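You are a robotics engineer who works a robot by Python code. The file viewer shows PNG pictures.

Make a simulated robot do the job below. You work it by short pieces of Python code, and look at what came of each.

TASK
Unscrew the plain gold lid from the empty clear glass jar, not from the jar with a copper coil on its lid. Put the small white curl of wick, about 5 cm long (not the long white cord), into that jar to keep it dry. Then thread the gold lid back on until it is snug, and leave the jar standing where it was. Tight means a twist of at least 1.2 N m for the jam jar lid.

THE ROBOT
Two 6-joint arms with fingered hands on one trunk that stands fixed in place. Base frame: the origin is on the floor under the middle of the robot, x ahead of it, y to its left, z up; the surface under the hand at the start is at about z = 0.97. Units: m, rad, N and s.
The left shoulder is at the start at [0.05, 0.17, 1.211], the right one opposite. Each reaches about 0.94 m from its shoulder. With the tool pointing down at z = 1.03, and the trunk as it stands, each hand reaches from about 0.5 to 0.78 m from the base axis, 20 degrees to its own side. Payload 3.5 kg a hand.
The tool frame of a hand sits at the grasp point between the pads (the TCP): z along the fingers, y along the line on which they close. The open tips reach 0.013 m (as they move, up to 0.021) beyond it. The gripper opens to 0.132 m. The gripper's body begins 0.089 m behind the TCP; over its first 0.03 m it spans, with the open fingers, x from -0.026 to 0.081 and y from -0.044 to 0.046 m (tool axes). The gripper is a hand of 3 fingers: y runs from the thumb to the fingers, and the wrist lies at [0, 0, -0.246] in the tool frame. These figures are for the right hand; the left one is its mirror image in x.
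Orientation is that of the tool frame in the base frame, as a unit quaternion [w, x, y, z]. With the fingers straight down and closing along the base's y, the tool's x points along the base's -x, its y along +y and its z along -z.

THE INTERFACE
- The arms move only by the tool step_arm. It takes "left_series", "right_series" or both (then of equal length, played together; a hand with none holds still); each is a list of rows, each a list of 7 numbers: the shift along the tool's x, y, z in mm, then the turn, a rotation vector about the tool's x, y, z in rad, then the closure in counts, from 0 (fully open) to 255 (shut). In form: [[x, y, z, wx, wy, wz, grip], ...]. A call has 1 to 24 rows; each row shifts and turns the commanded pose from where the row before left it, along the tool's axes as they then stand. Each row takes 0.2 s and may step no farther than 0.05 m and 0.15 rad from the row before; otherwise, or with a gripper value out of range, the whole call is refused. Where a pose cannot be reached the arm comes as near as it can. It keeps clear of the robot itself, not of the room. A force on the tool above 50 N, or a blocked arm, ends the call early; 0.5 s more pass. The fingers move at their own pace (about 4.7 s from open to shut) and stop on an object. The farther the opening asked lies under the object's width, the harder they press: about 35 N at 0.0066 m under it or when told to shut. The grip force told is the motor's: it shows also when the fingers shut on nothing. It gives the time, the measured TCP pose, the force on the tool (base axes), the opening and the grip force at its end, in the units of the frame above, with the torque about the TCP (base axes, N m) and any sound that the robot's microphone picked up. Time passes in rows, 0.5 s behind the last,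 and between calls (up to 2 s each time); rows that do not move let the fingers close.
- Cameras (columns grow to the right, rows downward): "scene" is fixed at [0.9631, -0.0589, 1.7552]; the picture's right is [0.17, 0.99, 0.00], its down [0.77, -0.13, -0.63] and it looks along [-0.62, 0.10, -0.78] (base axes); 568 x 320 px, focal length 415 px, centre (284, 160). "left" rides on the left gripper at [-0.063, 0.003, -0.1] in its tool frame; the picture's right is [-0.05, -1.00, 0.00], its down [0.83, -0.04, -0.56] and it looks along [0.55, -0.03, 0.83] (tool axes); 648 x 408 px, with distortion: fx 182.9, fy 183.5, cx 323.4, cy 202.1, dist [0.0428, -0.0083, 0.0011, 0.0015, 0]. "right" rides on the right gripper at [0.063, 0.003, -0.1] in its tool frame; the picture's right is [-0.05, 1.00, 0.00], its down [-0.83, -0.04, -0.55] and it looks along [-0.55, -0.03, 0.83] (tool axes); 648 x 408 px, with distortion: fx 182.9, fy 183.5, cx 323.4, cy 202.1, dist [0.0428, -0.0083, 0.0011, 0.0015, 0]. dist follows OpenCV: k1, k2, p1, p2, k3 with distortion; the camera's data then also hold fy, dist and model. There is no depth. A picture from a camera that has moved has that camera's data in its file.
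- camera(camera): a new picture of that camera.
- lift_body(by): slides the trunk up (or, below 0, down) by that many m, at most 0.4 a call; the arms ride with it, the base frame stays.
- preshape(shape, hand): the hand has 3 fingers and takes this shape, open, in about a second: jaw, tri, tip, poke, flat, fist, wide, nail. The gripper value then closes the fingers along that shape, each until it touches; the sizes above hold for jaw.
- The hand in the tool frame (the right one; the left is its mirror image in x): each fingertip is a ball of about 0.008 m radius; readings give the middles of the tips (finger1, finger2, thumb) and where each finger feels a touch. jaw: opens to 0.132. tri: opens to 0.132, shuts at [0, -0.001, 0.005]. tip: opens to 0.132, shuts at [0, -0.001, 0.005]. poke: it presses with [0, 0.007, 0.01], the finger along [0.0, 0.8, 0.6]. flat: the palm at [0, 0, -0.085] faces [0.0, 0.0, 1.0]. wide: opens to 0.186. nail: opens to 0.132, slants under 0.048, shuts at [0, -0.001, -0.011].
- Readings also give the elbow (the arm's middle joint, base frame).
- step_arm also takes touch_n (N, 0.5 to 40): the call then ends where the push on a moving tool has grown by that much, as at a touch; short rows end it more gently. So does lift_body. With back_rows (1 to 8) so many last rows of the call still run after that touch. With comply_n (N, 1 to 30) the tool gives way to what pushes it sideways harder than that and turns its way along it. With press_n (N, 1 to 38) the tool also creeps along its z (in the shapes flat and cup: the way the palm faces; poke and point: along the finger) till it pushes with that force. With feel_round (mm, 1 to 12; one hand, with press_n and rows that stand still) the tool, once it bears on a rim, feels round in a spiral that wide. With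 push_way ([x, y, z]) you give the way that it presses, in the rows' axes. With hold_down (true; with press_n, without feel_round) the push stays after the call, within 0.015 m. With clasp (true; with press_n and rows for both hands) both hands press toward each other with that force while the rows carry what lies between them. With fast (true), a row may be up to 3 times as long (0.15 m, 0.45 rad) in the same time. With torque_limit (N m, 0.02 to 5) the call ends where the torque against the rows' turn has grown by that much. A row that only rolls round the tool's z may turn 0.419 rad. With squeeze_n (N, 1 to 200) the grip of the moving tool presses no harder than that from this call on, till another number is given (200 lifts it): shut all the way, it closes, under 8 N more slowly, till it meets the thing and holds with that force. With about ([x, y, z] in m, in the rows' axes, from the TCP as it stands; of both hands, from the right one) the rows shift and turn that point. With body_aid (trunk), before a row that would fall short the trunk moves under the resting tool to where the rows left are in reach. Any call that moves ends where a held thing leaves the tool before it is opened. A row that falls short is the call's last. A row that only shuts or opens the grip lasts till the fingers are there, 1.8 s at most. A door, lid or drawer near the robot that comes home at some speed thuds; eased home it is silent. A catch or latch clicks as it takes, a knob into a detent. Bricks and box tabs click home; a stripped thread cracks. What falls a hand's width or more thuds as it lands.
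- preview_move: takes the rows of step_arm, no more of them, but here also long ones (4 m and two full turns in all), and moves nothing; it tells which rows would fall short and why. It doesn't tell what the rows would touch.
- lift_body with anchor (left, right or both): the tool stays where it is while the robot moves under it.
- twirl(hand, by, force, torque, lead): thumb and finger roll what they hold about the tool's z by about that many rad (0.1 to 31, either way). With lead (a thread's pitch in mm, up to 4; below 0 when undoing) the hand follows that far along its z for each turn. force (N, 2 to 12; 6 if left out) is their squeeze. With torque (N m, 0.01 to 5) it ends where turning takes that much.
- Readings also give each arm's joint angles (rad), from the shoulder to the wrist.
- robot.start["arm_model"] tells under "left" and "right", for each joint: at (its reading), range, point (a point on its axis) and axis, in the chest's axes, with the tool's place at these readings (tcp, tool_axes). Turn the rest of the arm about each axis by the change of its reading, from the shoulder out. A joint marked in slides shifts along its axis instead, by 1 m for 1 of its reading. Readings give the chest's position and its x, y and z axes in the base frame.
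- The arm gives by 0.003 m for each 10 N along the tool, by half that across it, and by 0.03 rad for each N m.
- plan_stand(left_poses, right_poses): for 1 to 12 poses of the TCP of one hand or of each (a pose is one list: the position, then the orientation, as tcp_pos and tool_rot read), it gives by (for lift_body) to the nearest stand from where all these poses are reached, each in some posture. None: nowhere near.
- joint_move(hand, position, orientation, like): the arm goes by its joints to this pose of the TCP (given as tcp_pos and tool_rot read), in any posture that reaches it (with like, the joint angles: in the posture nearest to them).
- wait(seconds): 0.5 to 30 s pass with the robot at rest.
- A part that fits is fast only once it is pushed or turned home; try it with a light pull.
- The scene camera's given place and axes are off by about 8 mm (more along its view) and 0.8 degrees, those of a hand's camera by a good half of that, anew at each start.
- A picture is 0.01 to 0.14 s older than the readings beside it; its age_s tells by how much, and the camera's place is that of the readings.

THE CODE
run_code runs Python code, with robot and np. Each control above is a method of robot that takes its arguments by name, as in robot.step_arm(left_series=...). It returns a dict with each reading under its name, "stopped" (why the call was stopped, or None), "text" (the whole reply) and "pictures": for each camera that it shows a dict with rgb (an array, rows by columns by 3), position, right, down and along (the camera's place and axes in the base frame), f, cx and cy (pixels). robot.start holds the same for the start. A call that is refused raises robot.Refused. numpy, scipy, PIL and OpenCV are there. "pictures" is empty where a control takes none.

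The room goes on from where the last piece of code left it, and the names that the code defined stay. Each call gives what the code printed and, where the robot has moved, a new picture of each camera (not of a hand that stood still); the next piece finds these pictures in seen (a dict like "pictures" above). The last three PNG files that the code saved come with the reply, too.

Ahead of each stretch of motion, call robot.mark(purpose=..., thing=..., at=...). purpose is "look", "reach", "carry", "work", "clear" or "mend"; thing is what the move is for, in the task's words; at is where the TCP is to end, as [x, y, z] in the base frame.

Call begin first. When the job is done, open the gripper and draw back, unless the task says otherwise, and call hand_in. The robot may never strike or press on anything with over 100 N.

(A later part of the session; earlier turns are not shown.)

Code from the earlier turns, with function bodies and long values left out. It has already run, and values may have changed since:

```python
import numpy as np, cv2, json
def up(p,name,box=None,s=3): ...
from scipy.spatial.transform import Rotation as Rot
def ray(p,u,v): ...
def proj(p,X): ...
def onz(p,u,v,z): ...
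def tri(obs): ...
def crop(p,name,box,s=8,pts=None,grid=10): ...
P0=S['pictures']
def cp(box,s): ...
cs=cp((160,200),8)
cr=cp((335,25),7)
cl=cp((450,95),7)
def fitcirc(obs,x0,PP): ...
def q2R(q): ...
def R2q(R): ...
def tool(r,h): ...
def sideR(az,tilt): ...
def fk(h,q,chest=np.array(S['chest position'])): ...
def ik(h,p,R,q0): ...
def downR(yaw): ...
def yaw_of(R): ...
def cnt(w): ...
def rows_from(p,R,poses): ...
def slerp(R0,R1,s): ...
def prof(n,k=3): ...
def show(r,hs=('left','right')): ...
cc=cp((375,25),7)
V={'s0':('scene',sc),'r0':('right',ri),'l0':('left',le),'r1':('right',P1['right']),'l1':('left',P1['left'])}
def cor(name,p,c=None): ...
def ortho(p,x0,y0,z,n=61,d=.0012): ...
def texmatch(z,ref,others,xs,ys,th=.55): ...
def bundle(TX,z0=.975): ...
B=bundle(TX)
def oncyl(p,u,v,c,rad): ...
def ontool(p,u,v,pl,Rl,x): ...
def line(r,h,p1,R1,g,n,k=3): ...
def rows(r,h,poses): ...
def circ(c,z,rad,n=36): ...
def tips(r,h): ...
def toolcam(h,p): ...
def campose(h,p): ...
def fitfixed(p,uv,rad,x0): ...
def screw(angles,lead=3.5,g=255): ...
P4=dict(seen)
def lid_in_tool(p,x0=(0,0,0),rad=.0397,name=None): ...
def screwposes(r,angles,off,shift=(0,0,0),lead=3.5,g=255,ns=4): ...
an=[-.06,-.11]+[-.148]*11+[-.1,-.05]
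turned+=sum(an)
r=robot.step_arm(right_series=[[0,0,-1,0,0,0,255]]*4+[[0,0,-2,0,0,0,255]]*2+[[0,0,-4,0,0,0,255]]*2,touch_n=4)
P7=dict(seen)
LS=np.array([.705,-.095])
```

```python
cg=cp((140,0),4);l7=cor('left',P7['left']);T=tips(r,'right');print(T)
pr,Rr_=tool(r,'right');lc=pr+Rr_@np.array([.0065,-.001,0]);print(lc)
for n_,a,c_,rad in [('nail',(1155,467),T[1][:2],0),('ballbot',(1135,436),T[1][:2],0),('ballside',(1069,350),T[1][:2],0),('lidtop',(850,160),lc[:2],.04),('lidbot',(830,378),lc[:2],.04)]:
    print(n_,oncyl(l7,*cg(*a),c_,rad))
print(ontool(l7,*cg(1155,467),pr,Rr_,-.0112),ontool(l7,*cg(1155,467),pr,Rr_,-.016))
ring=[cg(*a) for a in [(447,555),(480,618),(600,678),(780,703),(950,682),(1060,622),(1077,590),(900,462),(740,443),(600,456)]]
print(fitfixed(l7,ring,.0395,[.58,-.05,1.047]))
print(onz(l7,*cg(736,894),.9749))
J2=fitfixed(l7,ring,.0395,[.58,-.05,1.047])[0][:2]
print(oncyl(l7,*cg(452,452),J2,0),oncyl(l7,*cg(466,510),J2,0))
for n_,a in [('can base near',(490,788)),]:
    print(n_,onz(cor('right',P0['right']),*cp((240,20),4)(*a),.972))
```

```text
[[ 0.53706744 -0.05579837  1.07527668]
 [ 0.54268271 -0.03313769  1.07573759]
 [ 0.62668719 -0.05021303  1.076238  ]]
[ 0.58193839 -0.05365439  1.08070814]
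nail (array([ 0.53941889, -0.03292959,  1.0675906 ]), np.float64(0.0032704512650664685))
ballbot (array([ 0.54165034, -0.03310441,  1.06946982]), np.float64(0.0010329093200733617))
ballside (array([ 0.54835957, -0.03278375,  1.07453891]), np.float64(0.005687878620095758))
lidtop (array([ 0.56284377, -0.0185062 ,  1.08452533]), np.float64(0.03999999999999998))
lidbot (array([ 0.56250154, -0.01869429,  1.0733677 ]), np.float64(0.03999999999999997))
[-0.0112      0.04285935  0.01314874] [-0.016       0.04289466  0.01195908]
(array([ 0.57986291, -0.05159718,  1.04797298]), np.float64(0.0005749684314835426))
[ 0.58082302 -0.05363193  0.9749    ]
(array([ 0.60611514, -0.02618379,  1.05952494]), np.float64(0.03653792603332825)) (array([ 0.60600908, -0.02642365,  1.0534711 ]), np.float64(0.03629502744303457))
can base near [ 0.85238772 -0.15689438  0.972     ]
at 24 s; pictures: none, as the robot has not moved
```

```python
from math import comb
def bez(ctrl,n,k=3):
    c=np.array(ctrl,float);m=len(c)-1;t=np.linspace(0,1,400)[:,None]
    P=sum(comb(m,i)*t**i*(1-t)**(m-i)*c[i] for i in range(m+1))
    L=np.r_[0,np.cumsum(np.linalg.norm(np.diff(P,axis=0),axis=1))];s=prof(n,k)
    return np.stack([np.interp(s*L[-1],L,P[:,i]) for i in range(3)],1),s
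def curve(r,h,ctrl,R1,g,n,sr=1.):
    p0,R0=tool(r,h);P,s=bez([p0,*ctrl],n)
    return [(P[i],slerp(R0,R1,min(1,s[i]*sr)),g) for i in range(n)]
LS=np.array([.715,-.10]);YS=0.75;RS=downR(YS)
pS=np.r_[LS,.993]-RS@np.array([.0065,-.001,0])
p0,R0=tool(r,'right')
ps=curve(r,'right',[p0+[0.01,0,.03],np.r_[pS[:2],1.12],np.r_[pS[:2],1.10],pS],RS,255,13)
for p,R,g in ps: print(p.round(3),round(min(np.linalg.norm((p+R@np.array(t))[:2]-J2) for t in r['right_fingertips']),3))
Rr=rows(r,'right',ps);t=robot.preview_move(right_series=Rr)['text'];print(t)
if t.startswith('every row'):
    robot.mark(purpose='carry',thing='gold lid, to wait on the bench',at=[float(pS[0]),float(pS[1]),.985])
    r=robot.step_arm(right_series=Rr);show(r,['right'])
    r=robot.step_arm(right_series=[[0,0,1.5,0,0,0,255]]*9,touch_n=2.5);print(r['text'])
```

```text
[ 0.585 -0.048  1.087] 0.038
[ 0.597 -0.051  1.094] 0.027
[ 0.616 -0.058  1.101] 0.012
[ 0.637 -0.065  1.105] 0.017
[ 0.657 -0.072  1.105] 0.036
[ 0.677 -0.079  1.103] 0.057
[ 0.696 -0.086  1.094] 0.076
[ 0.709 -0.091  1.078] 0.09
[ 0.716 -0.094  1.058] 0.097
[ 0.718 -0.095  1.036] 0.1
[ 0.719 -0.095  1.015] 0.102
[ 0.719 -0.095  1.   ] 0.102
[ 0.719 -0.095  0.993] 0.103
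every row is in reach
right fingertips at the last pose, as now bent (base frame): [[0.681, -0.07, 0.987], [0.701, -0.057, 0.987], [0.75, -0.127, 0.988]]
t 26.7 stopped: None
right [ 0.7197 -0.0942  0.9916] z [ 0.002 -0.006 -1.   ] yaw 0.752 F [-0.5, -0.8, -0.6] T [-0.01, -0.02, 0.04] w 0.0691 gf 34.9 q [-0.115, 1.613, 0.0, 0.253, -0.005, -1.611, -2.208]
time: 28.6
left_tcp_pos: [0.5794, -0.0474, 1.005]
left_tool_rot: [0.553, 0.408, 0.634, -0.355]
left_contact_force: [-0.7, -0.4, 0.0]
left_wrist_torque: [0.02, -0.05, 0.04]
left_gripper_width: 0.0746
left_gripper_force: 34.7
left_shape: jaw
left_fingertips: [[-0.0122, 0.0465, 0.0046], [0.0125, 0.0453, 0.0052], [-0.0005, -0.0463, 0.0038]]
left_touch: [[-0.0121, 0.0411, 0.0052], [0.0112, 0.0408, 0.0048], [0.0004, -0.0423, 0.0036]]
left_joint angles: [0.009, 1.19, 0.0, 0.04, 1.597, -1.131, -0.36]
left_elbow: [0.3849, 0.1727, 1.0784]
right_tcp_pos: [0.719, -0.094, 0.984]
right_tool_rot: [0.0, -0.367, 0.93, 0.0]
right_contact_force: [-0.1, 0.0, -0.6]
right_wrist_torque: [0.01, -0.01, 0.04]
right_gripper_width: 0.0691
right_gripper_force: 35.4
right_shape: jaw
right_fingertips: [[0.0118, 0.0436, 0.0055], [-0.0112, 0.0396, 0.005], [-0.0001, -0.0454, 0.0044]]
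right_touch: [[0.0117, 0.039, 0.0044], [-0.009, 0.0362, 0.0049], [0.0003, -0.0407, 0.0044]]
right_joint angles: [-0.113, 1.604, 0.0, 0.253, -0.002, -1.604, -2.21]
right_elbow: [0.6204, -0.1046, 1.2278]
right joints allow a turn about the tool's z of: [5.061, -0.698]
trunk travel left (down, up): [-0.696, 0.014]
chest position: [0.0025, 0.0004, 1.2098]
chest axes: [[1.0, 0.0, -0.0011], [0.0, 1.0, -0.0001], [0.0011, 0.0001, 1.0]]
stopped in row 7 (right hand): the force on the tool changed by as much as was asked; the commanded pose now lies on the row's line, as far along as the tool got
at 29 s; pictures: scene, right
```

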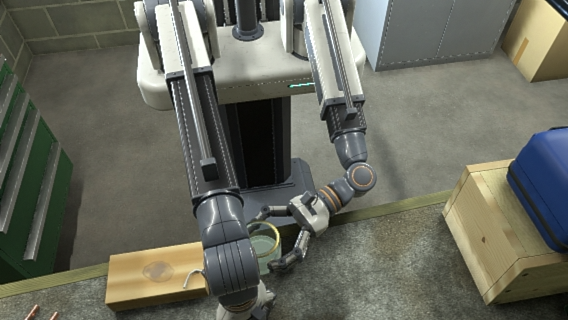

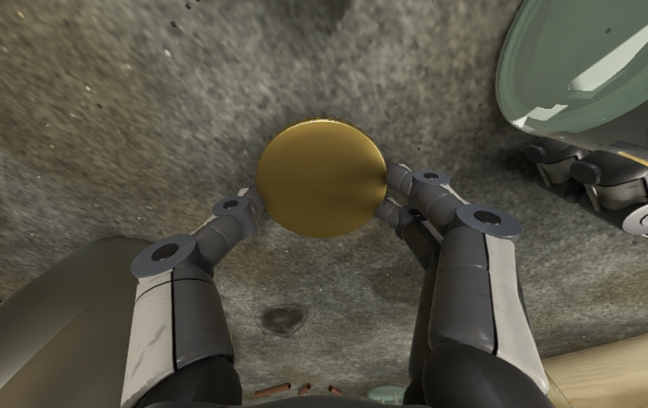

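```python
P8=dict(seen);r8=r
C={k:cor(*V[k]) for k in V}
n2=tri([(C['r0'],*cr(172,660)),(C['r1'],*cc(358,450)),(C['l0'],*cl(1110,293)),(C['s0'],*cs(240,590))])
n3=tri([(C['r0'],*cr(138,722)),(C['r1'],*cc(425,335)),(C['l0'],*cl(1195,230)),(C['s0'],*cs(213,645))])
print(n2,n3)
W=np.array([B['A'],B['bend'],n2[0],n3[0],B['B']]);print(W.round(4),np.linalg.norm(np.diff(W,axis=0),axis=1))
crop(P7['left'],'a.png',(305,90,365,135),20,proj(l7,np.r_[W,[B['fl'],B['fr']]]))
crop(P4['right'],'b.png',(430,140,560,230),10,proj(cor('right',P4['right']),np.r_[W,[B['fl']]]))
```

```text
(array([ 0.61805374, -0.18685938,  1.01907116]), [0.0003, 0.0001, 0.0004, 0.0004]) (array([ 0.63134443, -0.1935239 ,  1.01909096]), [0.0009, 0.0006, 0.0011, 0.0012])
[[ 0.6171 -0.1606  1.0183]
 [ 0.6128 -0.1737  1.0211]
 [ 0.6181 -0.1869  1.0191]
 [ 0.6313 -0.1935  1.0191]
 [ 0.6455 -0.1966  1.0247]] [0.01406632 0.01432572 0.01486803 0.01554847]
at 29 s; pictures: a.png, b.png
```

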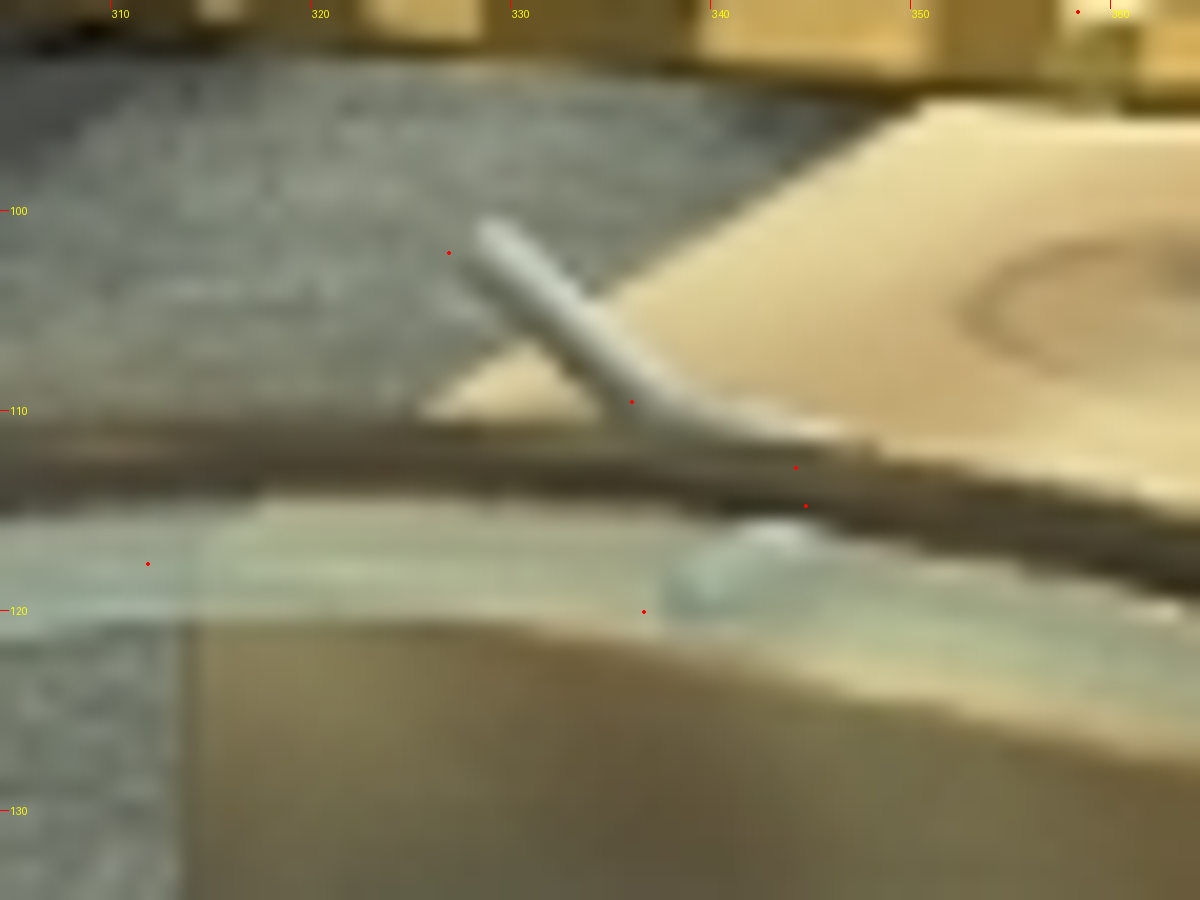

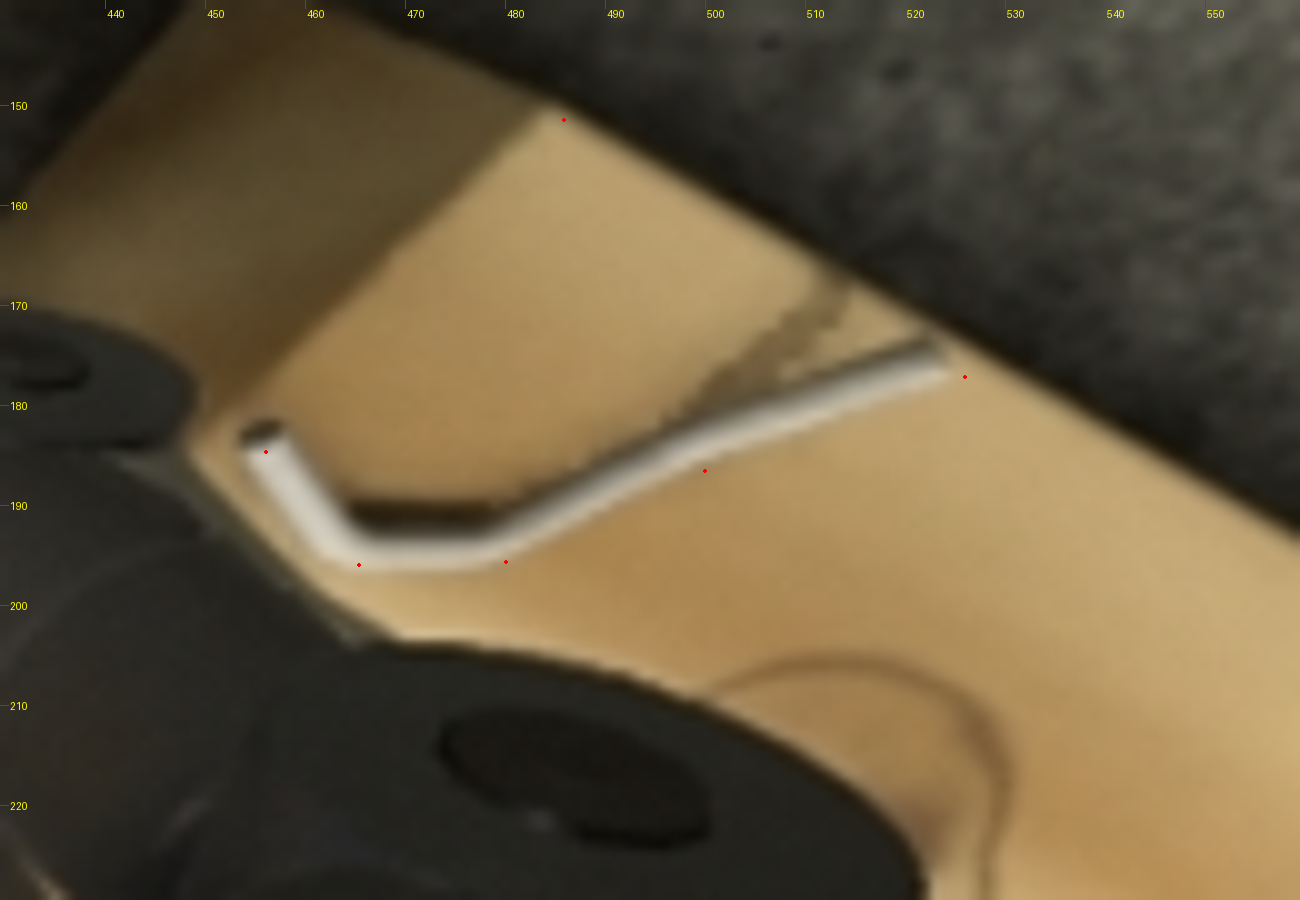

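```python
robot.mark(purpose='clear',thing='gold lid',at=[.719,-.094,.985])
r=robot.step_arm(right_series=[[0,0,-.7,0,0,0,int(cnt(.092))],[0,0,0,0,0,0,int(cnt(.092))],[0,0,0,0,0,0,int(cnt(.092))],[0,0,-3,0,0,0,int(cnt(.1))],[0,0,-8,0,0,0,int(cnt(.11))],[0,0,-10,0,0,0,int(cnt(.11))]]);show(r,['right'])
YW=-.82;RW=downR(YW);pW=np.r_[W[2][:2],1.016]+.002*RW[:,1]
robot.mark(purpose='reach',thing='small white curl of wick',at=[float(a) for a in pW])
r=robot.preshape(shape='nail',hand='right');show(r,['right']);print(r['right_fingertips'])
p0,R0=tool(r,'right');e=pW+[0,0,.035]
ps=curve(r,'right',[p0+[0,0,.07],np.r_[p0[:2],1.10],np.r_[e[:2],1.11],e],RW,cnt(.024),16)
ps=[(p,slerp(R0,RW,s),g) for (p,R,g),s in zip(ps,np.r_[0,0,prof(14)])]
for p,R,g in ps: print(p.round(3),round(min(np.linalg.norm((p+R@np.array(t))[:2]-J2) for t in r['right_fingertips']),3))
Rr=rows(r,'right',ps);t=robot.preview_move(right_series=Rr)['text'];print(t)
if t.startswith('every row'):
    r=robot.step_arm(right_series=Rr);print(r['text'])
```

```text
t 31.2 stopped: None
right [ 0.7206 -0.0935  1.0055] z [ 0.  0. -1.] yaw 0.752 F [-1.1, 0.3, 0.4] T [0.0, -0.01, 0.01] w 0.11 gf 0.0 q [-0.115, 1.634, 0.0, 0.255, -0.003, -1.632, -2.21]
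t 32.1 stopped: None
right [ 0.7206 -0.0936  1.0051] z [ 0.  0. -1.] yaw 0.752 F [0.1, 0.4, 0.2] T [-0.01, -0.01, 0.01] w 0.1318 gf 0.0 q [-0.115, 1.634, 0.0, 0.255, -0.002, -1.632, -2.21]
[[0.0118, 0.0742, 0.0053], [-0.0117, 0.0733, 0.0044], [-0.0001, -0.0746, 0.0048]]
[ 0.721 -0.094  1.01 ] 0.082
[ 0.721 -0.094  1.021] 0.081
[ 0.72  -0.094  1.036] 0.083
[ 0.718 -0.096  1.051] 0.086
[ 0.713 -0.1    1.065] 0.089
[ 0.706 -0.107  1.076] 0.089
[ 0.696 -0.116  1.084] 0.088
[ 0.685 -0.126  1.089] 0.086
[ 0.674 -0.136  1.091] 0.085
[ 0.662 -0.147  1.091] 0.085
[ 0.651 -0.157  1.089] 0.087
[ 0.64  -0.167  1.084] 0.091
[ 0.63  -0.176  1.077] 0.097
[ 0.622 -0.183  1.066] 0.104
[ 0.62  -0.185  1.056] 0.111
[ 0.62  -0.185  1.051] 0.114
every row is in reach
right fingertips at the last pose, as now bent (base frame): [[0.664, -0.126, 1.047], [0.681, -0.144, 1.048], [0.564, -0.237, 1.048]]
time: 35.7
left_tcp_pos: [0.5794, -0.0475, 1.005]
left_tool_rot: [0.554, 0.407, 0.633, -0.355]
left_contact_force: [0.8, 0.4, -0.4]
left_wrist_torque: [-0.01, -0.02, 0.03]
left_gripper_width: 0.0746
left_gripper_force: 34.9
left_shape: jaw
left_fingertips: [[-0.0122, 0.0465, 0.0046], [0.0125, 0.0453, 0.0052], [-0.0005, -0.0463, 0.0038]]
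left_touch: [[-0.0122, 0.0409, 0.0056], [0.0107, 0.0411, 0.0053], [0.0004, -0.0417, 0.0042]]
left_joint angles: [0.009, 1.19, 0.0, 0.04, 1.597, -1.131, -0.36]
left_elbow: [0.3849, 0.1727, 1.0784]
right_tcp_pos: [0.6182, -0.1853, 1.0531]
right_tool_rot: [-0.003, 0.399, 0.917, 0.0]
right_contact_force: [0.2, -0.6, -0.4]
right_wrist_torque: [-0.01, -0.01, -0.02]
right_gripper_width: 0.0227
right_gripper_force: 0.0
right_shape: nail
right_fingertips: [[0.0116, 0.0198, -0.0118], [-0.0123, 0.0192, -0.0115], [-0.0001, -0.0209, -0.0115]]
right_joint angles: [0.03, 1.728, 0.0, 0.155, 0.003, -1.731, -0.78]
right_elbow: [0.5201, -0.1837, 1.2874]
right joints allow a turn about the tool's z of: [3.665, -2.094]
trunk travel left (down, up): [-0.696, 0.014]
chest position: [0.0024, 0.0002, 1.2099]
chest axes: [[1.0, 0.0, -0.001], [0.0, 1.0, 0.0001], [0.001, -0.0001, 1.0]]
at 36 s; pictures: scene, right
```

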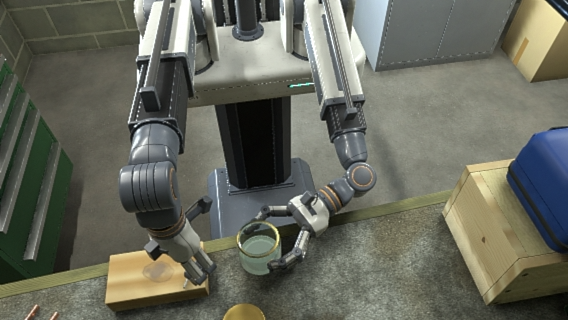

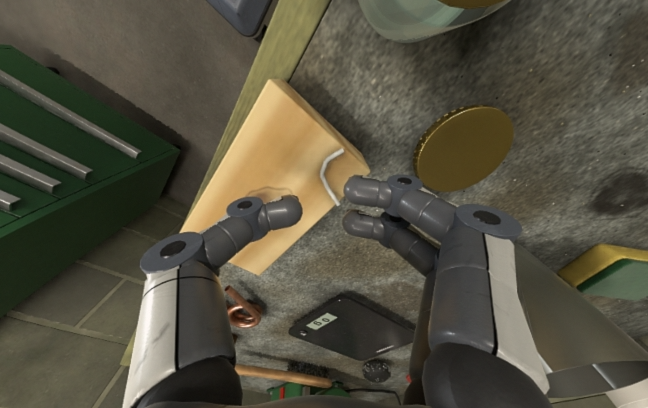

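```python
P9=dict(seen);r9=r
P9['left']=robot.camera(camera='left')['pictures']['left']
T=tips(r,'right');T2=T.copy();T2[:,2]=1.019
crop(P9['right'],'a.png',(250,110,410,250),8,proj(cor('right',P9['right']),np.r_[W,T,T2,[B['fl']]]))
crop(P9['left'],'b.png',(260,10,430,150),8,proj(cor('left',P9['left']),np.r_[W,T]))
```

```text
at 36 s; pictures: a.png, b.png
```

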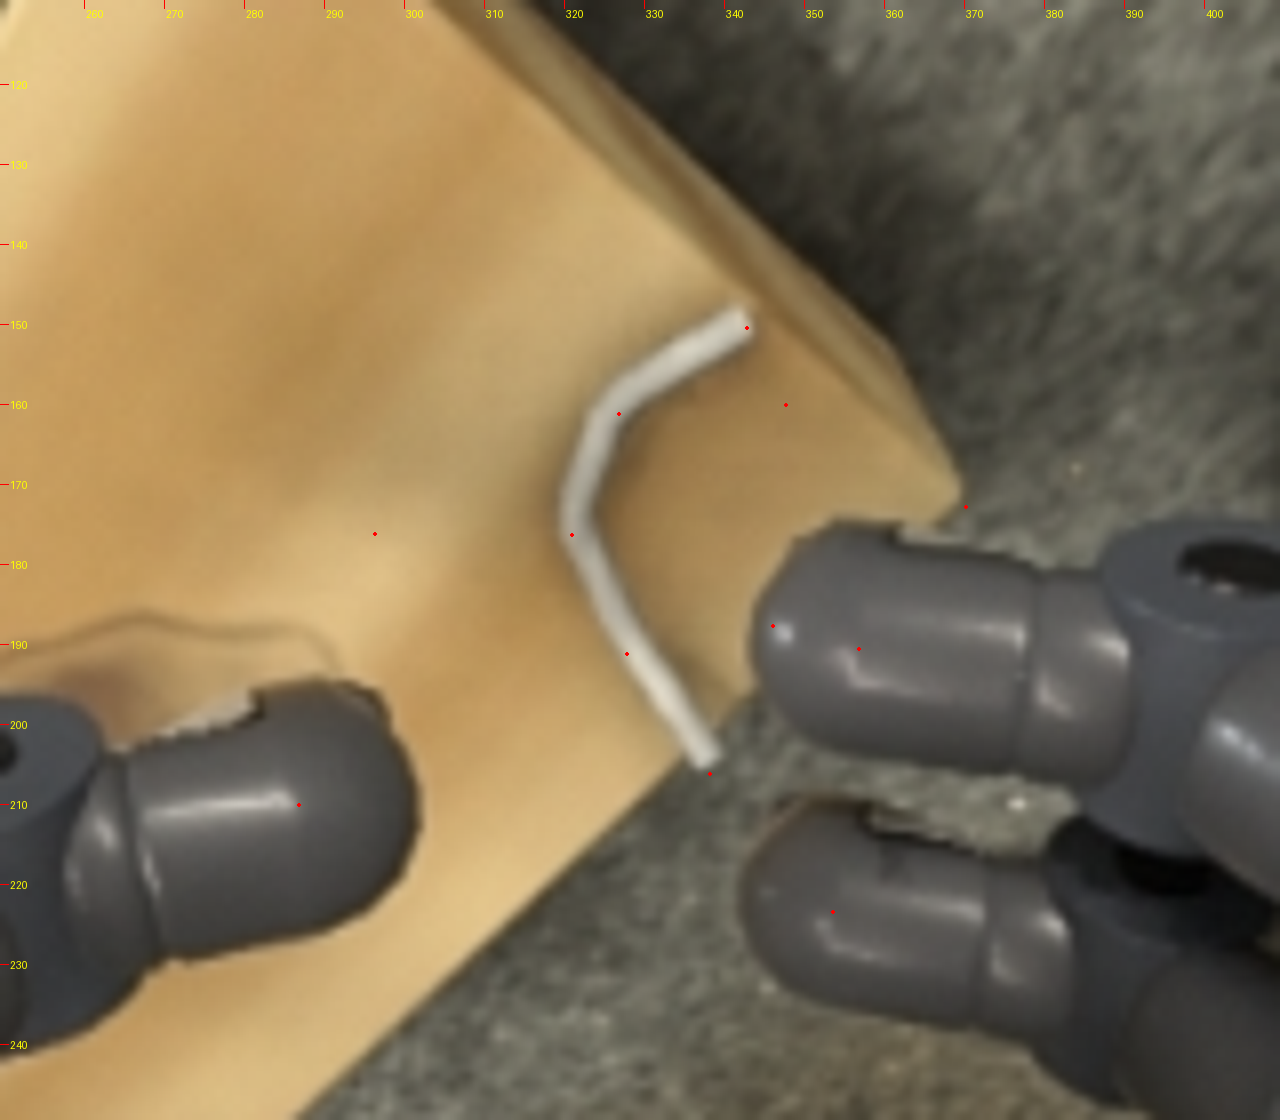

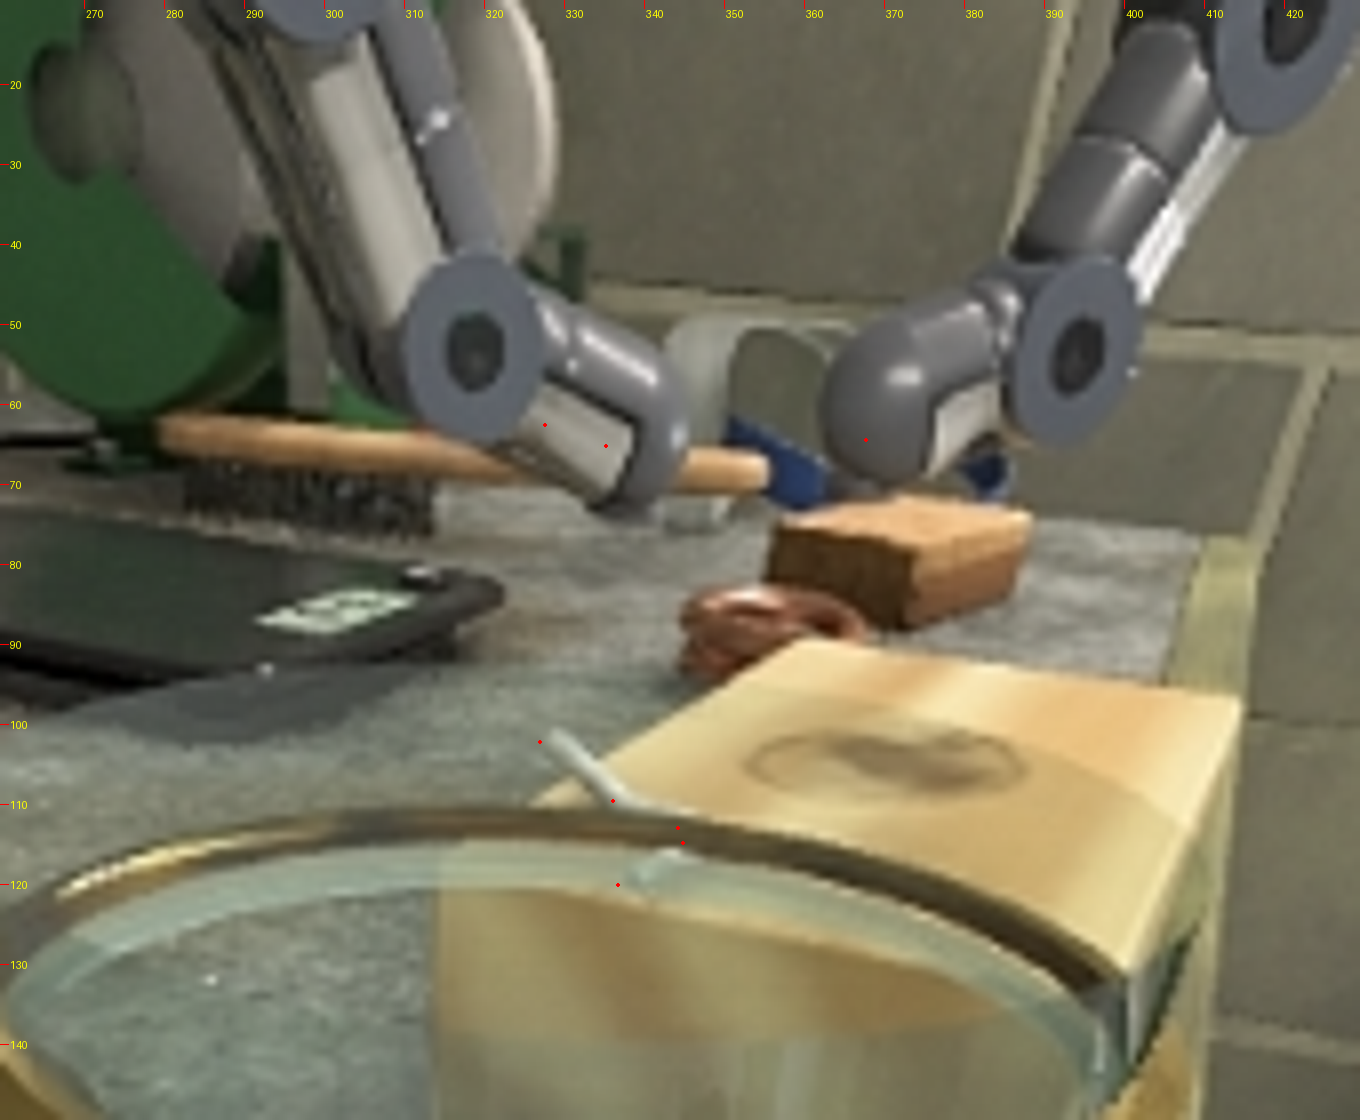

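```python
ch=cp((250,110),8);c9=cor('right',P9['right']);pc,Rc=campose('right',P9['right'])
Wb=np.array([onz(c9,*ch(*a),z) for a,z in zip([(748,322),(610,405),(573,515),(622,640),(709,765)],W[:,2])])
Wt=(Wb-pc)@Rc;print((Wt*1000).round(1),pc,tool(r,'right')[0])
dense=np.concatenate([np.linspace(Wt[i],Wt[i+1],20) for i in range(4)])[:,:2]
for w in (.023,.018):
  for dx in (0,-.002,-.003):
    for dy in (0,.002):
      for th in (0,.1,.2):
        M=np.array([[np.cos(th),-np.sin(th)],[np.sin(th),np.cos(th)]])
        tp=np.array([[.012,w/2+.008],[-.012,w/2+.008],[0,-w/2-.0095]])@M.T+[dx,dy]
        print(w,dx,dy,th,[round(1000*np.linalg.norm(dense-t,axis=1).min(),1) for t in tp])
```

```text
[[ 19.7  15.6  34. ]
 [ 13.5   2.6  31.1]
 [  1.5  -1.6  33.1]
 [-12.9   2.8  33. ]
 [-25.3  11.6  27.4]] [ 0.61905013 -0.18525019  1.05219195] [ 0.6182 -0.1853  1.0531]
0.023 0 0 0 [np.float64(8.7), np.float64(14.2), np.float64(19.5)]
0.023 0 0 0.1 [np.float64(10.9), np.float64(12.0), np.float64(19.4)]
0.023 0 0 0.2 [np.float64(13.2), np.float64(9.8), np.float64(19.2)]
0.023 0 0.002 0 [np.float64(9.7), np.float64(15.8), np.float64(17.5)]
0.023 0 0.002 0.1 [np.float64(12.0), np.float64(13.6), np.float64(17.4)]
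0.023 0 0.002 0.2 [np.float64(14.2), np.float64(11.4), np.float64(17.2)]
0.023 -0.002 0 0 [np.float64(10.5), np.float64(13.0), np.float64(19.8)]
0.023 -0.002 0 0.1 [np.float64(12.7), np.float64(10.9), np.float64(19.4)]
0.023 -0.002 0 0.2 [np.float64(15.0), np.float64(8.6), np.float64(19.0)]
0.023 -0.002 0.002 0 [np.float64(11.4), np.float64(14.6), np.float64(17.8)]
0.023 -0.002 0.002 0.1 [np.float64(13.7), np.float64(12.5), np.float64(17.4)]
0.023 -0.002 0.002 0.2 [np.float64(15.9), np.float64(10.3), np.float64(17.0)]
0.023 -0.003 0 0 [np.float64(11.4), np.float64(12.4), np.float64(20.0)]
0.023 -0.003 0 0.1 [np.float64(13.6), np.float64(10.3), np.float64(19.5)]
0.023 -0.003 0 0.2 [np.float64(15.9), np.float64(8.1), np.float64(19.0)]
0.023 -0.003 0.002 0 [np.float64(12.2), np.float64(14.1), np.float64(18.0)]
0.023 -0.003 0.002 0.1 [np.float64(14.5), np.float64(11.9), np.float64(17.5)]
0.023 -0.003 0.002 0.2 [np.float64(16.8), np.float64(9.7), np.float64(17.0)]
0.018 0 0 0 [np.float64(7.6), np.float64(12.1), np.float64(17.0)]
0.018 0 0 0.1 [np.float64(9.6), np.float64(10.1), np.float64(16.9)]
0.018 0 0 0.2 [np.float64(11.7), np.float64(8.1), np.float64(16.7)]
0.018 0 0.002 0 [np.float64(8.4), np.float64(13.7), np.float64(15.0)]
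0.018 0 0.002 0.1 [np.float64(10.5), np.float64(11.8), np.float64(14.9)]
0.018 0 0.002 0.2 [np.float64(12.6), np.float64(9.7), np.float64(14.7)]
0.018 -0.002 0 0 [np.float64(9.4), np.float64(11.0), np.float64(17.3)]
0.018 -0.002 0 0.1 [np.float64(11.4), np.float64(9.0), np.float64(16.9)]
0.018 -0.002 0 0.2 [np.float64(13.5), np.float64(6.9), np.float64(16.6)]
0.018 -0.002 0.002 0 [np.float64(10.2), np.float64(12.6), np.float64(15.4)]
0.018 -0.002 0.002 0.1 [np.float64(12.3), np.float64(10.6), np.float64(14.9)]
0.018 -0.002 0.002 0.2 [np.float64(14.4), np.float64(8.6), np.float64(14.6)]
0.018 -0.003 0 0 [np.float64(10.3), np.float64(10.4), np.float64(17.5)]
0.018 -0.003 0 0.1 [np.float64(12.3), np.float64(8.4), np.float64(17.1)]
0.018 -0.003 0 0.2 [np.float64(14.4), np.float64(6.4), np.float64(16.6)]
0.018 -0.003 0.002 0 [np.float64(11.1), np.float64(12.0), np.float64(15.6)]
0.018 -0.003 0.002 0.1 [np.float64(13.2), np.float64(10.0), np.float64(15.1)]
0.018 -0.003 0.002 0.2 [np.float64(15.3), np.float64(8.0), np.float64(14.6)]
at 36 s; pictures: none, as the robot has not moved
```

```python
g=int(round(cnt(.024)))
p0,R0=tool(r,'right');R1=downR(yaw_of(R0)-.1);e=p0+R0@np.array([-.001,.0015,0])+[0,0,-.032]
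r=robot.step_arm(right_series=rows(r,'right',line(r,'right',e,R1,g,4,2)));show(r,['right'])
r=robot.step_arm(right_series=[[0,0,1.5,0,0,0,g]]*8,touch_n=2.5);show(r,['right']);print(r.get('right_touch'))
if r['stopped'] and r['right_tcp_pos'][2]<1.0165:
    r=robot.step_arm(right_series=[[0,0,0,0,0,0,255]]*6,squeeze_n=5,press_n=3);print(r['text'])
```

```text
t 36.9 stopped: None
right [ 0.6191 -0.185   1.0222] z [ 0.003  0.001 -1.   ] yaw -0.922 F [-0.2, -0.9, 0.3] T [-0.01, -0.01, -0.04] w 0.0227 gf 0.0 q [0.028, 1.672, 0.0, 0.15, 0.002, -1.667, -0.675]
t 39.2 stopped: stopped in row 8 (right hand): the force on the tool changed by as much as was asked; the commanded pose now lies on the row's line, as far along as the tool got
right [ 0.6205 -0.1858  1.0108] z [ 0.004  0.003 -1.   ] yaw -0.922 F [-0.1, 0.1, 1.5] T [0.01, 0.0, -0.02] w 0.0231 gf 0.2 q [0.028, 1.655, 0.0, 0.15, 0.002, -1.649, -0.675]
[[0.0112, 0.0156, -0.0027], None, None]
time: 41.8
left_tcp_pos: [0.5793, -0.0475, 1.005]
left_tool_rot: [0.554, 0.407, 0.633, -0.355]
left_contact_force: [-0.3, -0.9, 0.0]
left_mean force: [0.27, 0.08, -0.09]
left_wrist_torque: [0.02, -0.05, 0.02]
left_gripper_width: 0.0746
left_gripper_force: 35.8
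left_shape: jaw
left_fingertips: [[-0.0122, 0.0465, 0.0046], [0.0125, 0.0453, 0.0052], [-0.0005, -0.0463, 0.0038]]
left_touch: [[-0.0129, 0.0407, 0.0048], [0.0108, 0.042, 0.0054], [-0.0002, -0.0416, 0.0038]]
left_joint angles: [0.009, 1.19, 0.0, 0.04, 1.597, -1.131, -0.36]
left_elbow: [0.3849, 0.1727, 1.0784]
right_tcp_pos: [0.6205, -0.1858, 1.0106]
right_tool_rot: [0.001, 0.445, 0.896, 0.002]
right_contact_force: [0.9, 0.2, 4.0]
right_mean force: [0.32, 0.59, 3.02]
right_wrist_torque: [0.05, -0.03, 0.01]
right_gripper_width: 0.0054
right_gripper_force: 4.9
right_shape: nail
right_fingertips: [[0.0122, 0.009, -0.0109], [-0.0122, 0.0094, -0.0113], [0.0007, -0.0142, -0.0119]]
right_touch: [[0.0154, 0.0054, -0.0054], [-0.0158, 0.006, -0.0058], [0.0002, -0.0068, -0.0061]]
right_joint angles: [0.028, 1.653, 0.0, 0.15, 0.002, -1.648, -0.675]
right_elbow: [0.5196, -0.1828, 1.2497]
right joints allow a turn about the tool's z of: [3.665, -2.269]
trunk travel left (down, up): [-0.696, 0.014]
chest position: [0.0022, 0.0003, 1.2099]
chest axes: [[1.0, 0.0, -0.0008], [0.0, 1.0, 0.0], [0.0008, 0.0, 1.0]]
at 42 s; pictures: scene, right
```

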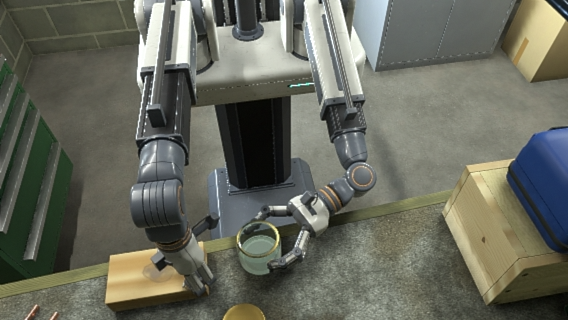

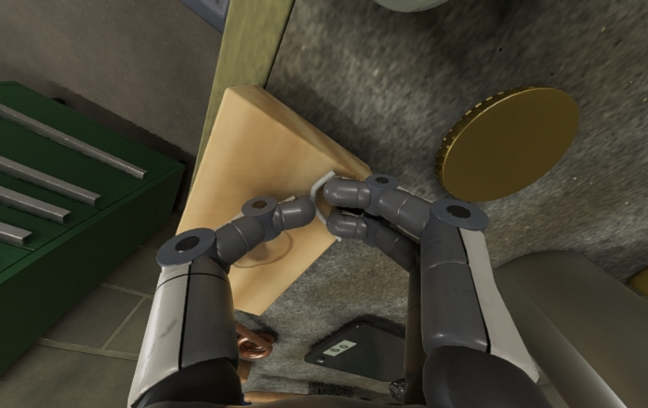

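```python
P10=dict(seen)
robot.mark(purpose='carry',thing='small white curl of wick, into the jar',at=[.5815,-.0535,1.065])
r=robot.step_arm(right_series=[[0,0,-d,0,0,0,255] for d in (3,6,8,8,8)]);show(r,['right']);print(r.get('right_touch'),r['right_fingertips'])
crop(robot.camera(camera='left')['pictures']['left'],'b.png',(260,10,430,150),8)
crop(robot.camera(camera='right')['pictures']['right'],'a.png',(250,120,410,260),8)
```

```text
t 43.2 stopped: None
right [ 0.6181 -0.1862  1.0423] z [ 0.003  0.001 -1.   ] yaw -0.922 F [0.0, 0.5, 0.1] T [-0.02, 0.02, 0.0] w 0.0049 gf 5.0 q [0.03, 1.71, 0.0, 0.152, 0.002, -1.705, -0.677]
[[0.0152, 0.0042, -0.0063], [-0.0169, 0.005, -0.0068], [-0.0013, -0.0071, -0.0057]] [[0.0122, 0.009, -0.0109], [-0.0122, 0.0094, -0.0113], [0.0007, -0.0142, -0.0119]]
at 43 s; pictures: scene, right, b.png, a.png
```

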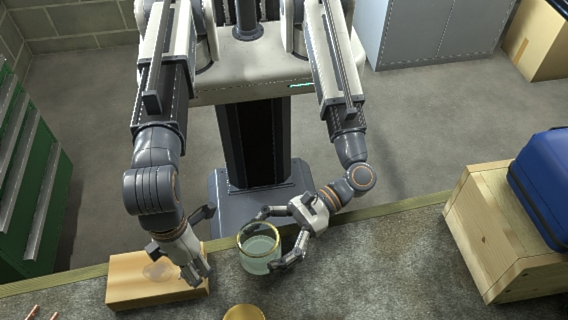

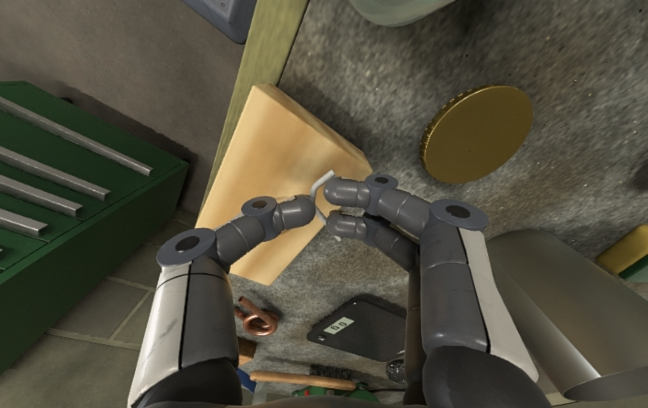

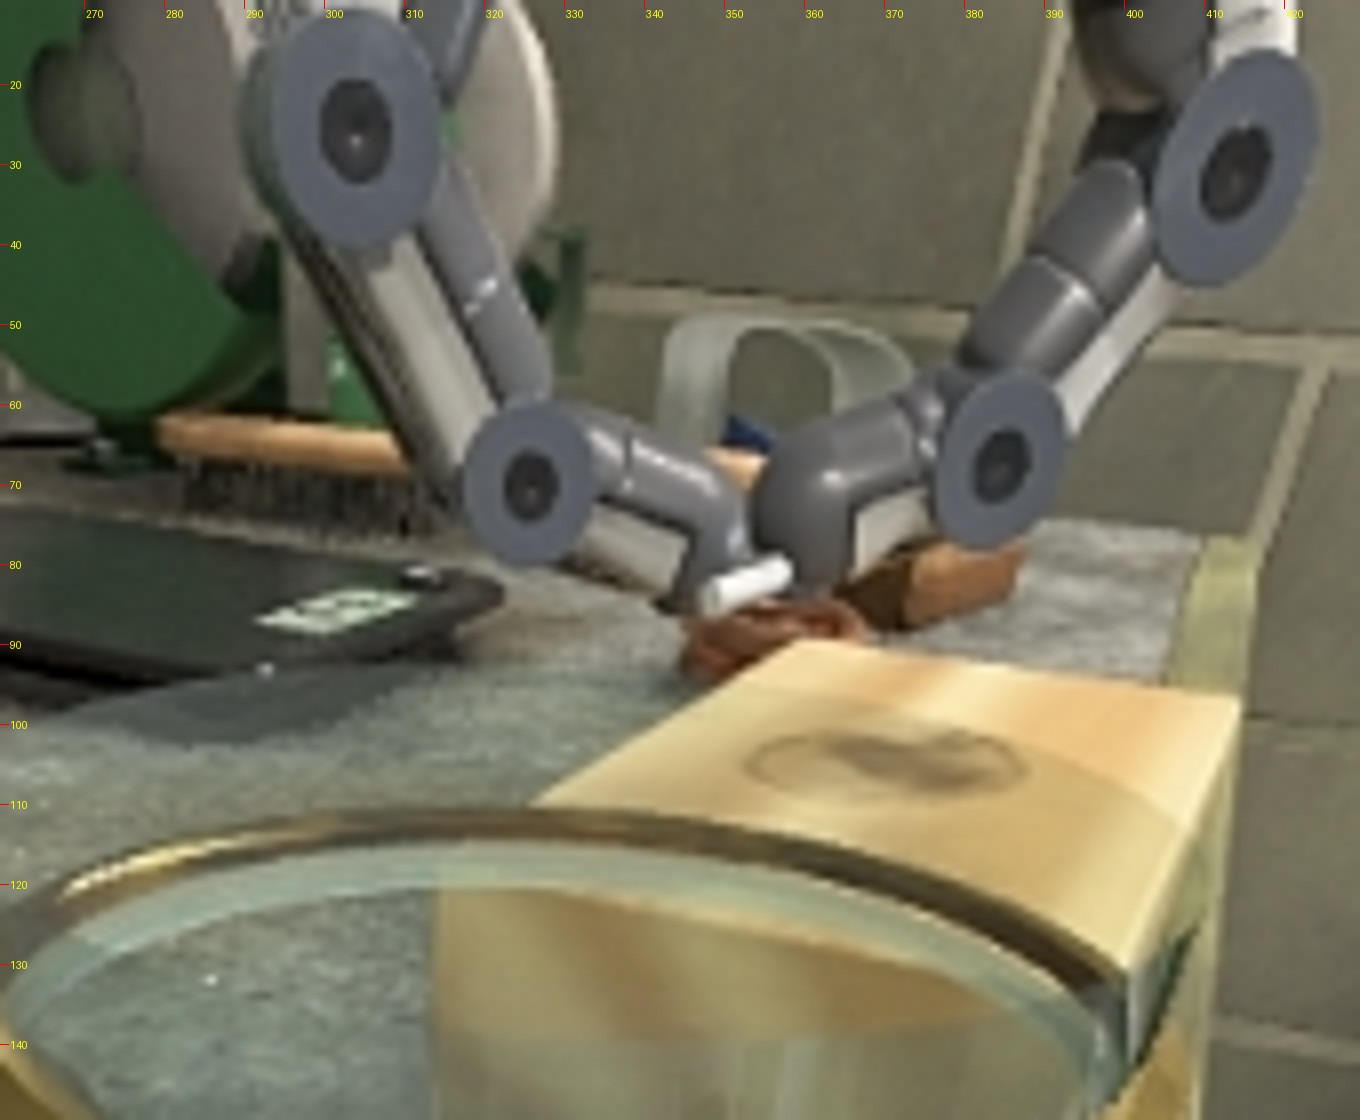

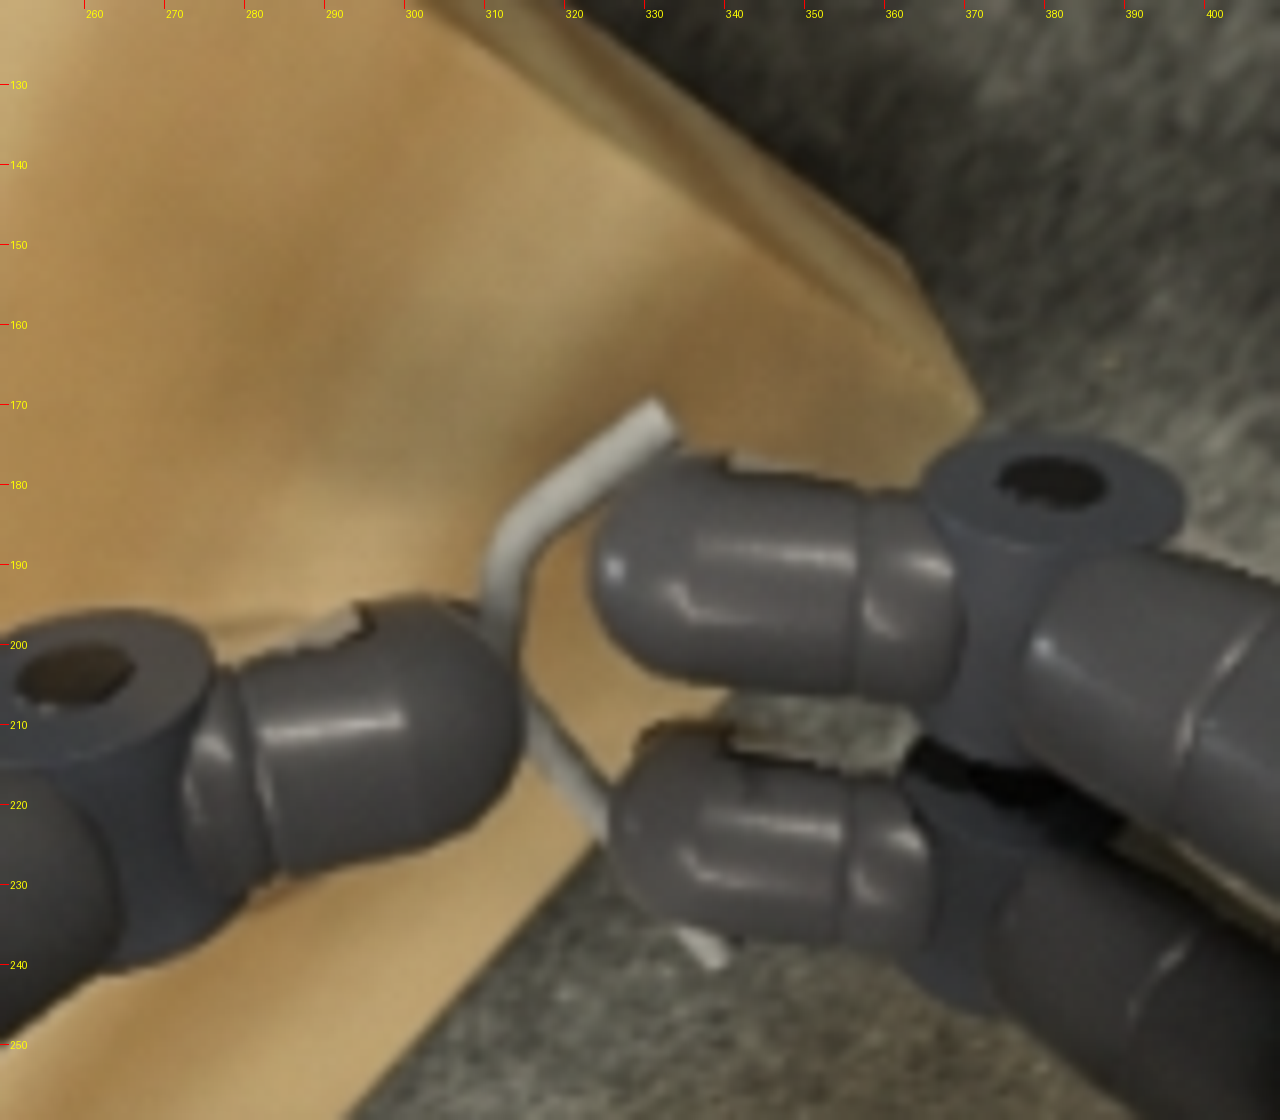

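```python
JC=np.array([.5818,-.0533]);RD=downR(0.0);pD=np.r_[JC,1.054]-RD@np.array([-.003,.002,0])
p0,R0=tool(r,'right')
ps=curve(r,'right',[p0+[0,0,.05],np.r_[(p0[:2]+pD[:2])/2,1.10],np.r_[pD[:2],1.10],np.r_[pD[:2],1.085],pD],RD,255,14)
for p,R,g in ps: print(p.round(3))
r=robot.step_arm(right_series=rows(r,'right',ps));show(r);print(r.get('right_touch'))
crop(robot.camera(camera='left')['pictures']['left'],'b.png',(200,20,460,290),4)
c=robot.camera(camera='right')['pictures']['right'];crop(c,'a.png',(220,100,430,270),6,proj(cor('right',c),circ(JC,1.0595,.033)))
```

```text
[ 0.618 -0.186  1.047]
[ 0.617 -0.183  1.057]
[ 0.615 -0.175  1.07 ]
[ 0.611 -0.163  1.079]
[ 0.607 -0.149  1.085]
[ 0.603 -0.135  1.09 ]
[ 0.598 -0.12   1.092]
[ 0.594 -0.106  1.093]
[ 0.589 -0.091  1.093]
[ 0.585 -0.076  1.09 ]
[ 0.581 -0.063  1.083]
[ 0.579 -0.056  1.069]
[ 0.579 -0.055  1.059]
[ 0.579 -0.055  1.054]
t 46.3 stopped: None
left [ 0.5794 -0.0474  1.005 ] z [ 0.412 -0.901 -0.134] yaw -1.143 F [-0.6, 0.0, 0.2] T [-0.02, 0.01, 0.02] w 0.0746 gf 34.8 q [0.009, 1.19, 0.0, 0.04, 1.597, -1.131, -0.36]
right [ 0.5805 -0.0545  1.0544] z [ 0.002 -0.002 -1.   ] yaw 0.004 F [0.7, -0.6, 0.2] T [0.01, 0.02, -0.01] w 0.0051 gf 4.7 q [-0.215, 1.737, 0.0, 0.129, -0.002, -1.735, -1.36]
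[[0.0159, 0.0039, -0.006], [-0.017, 0.0051, -0.0056], [-0.0009, -0.0067, -0.006]]
at 46 s; pictures: scene, right, b.png, a.png
```

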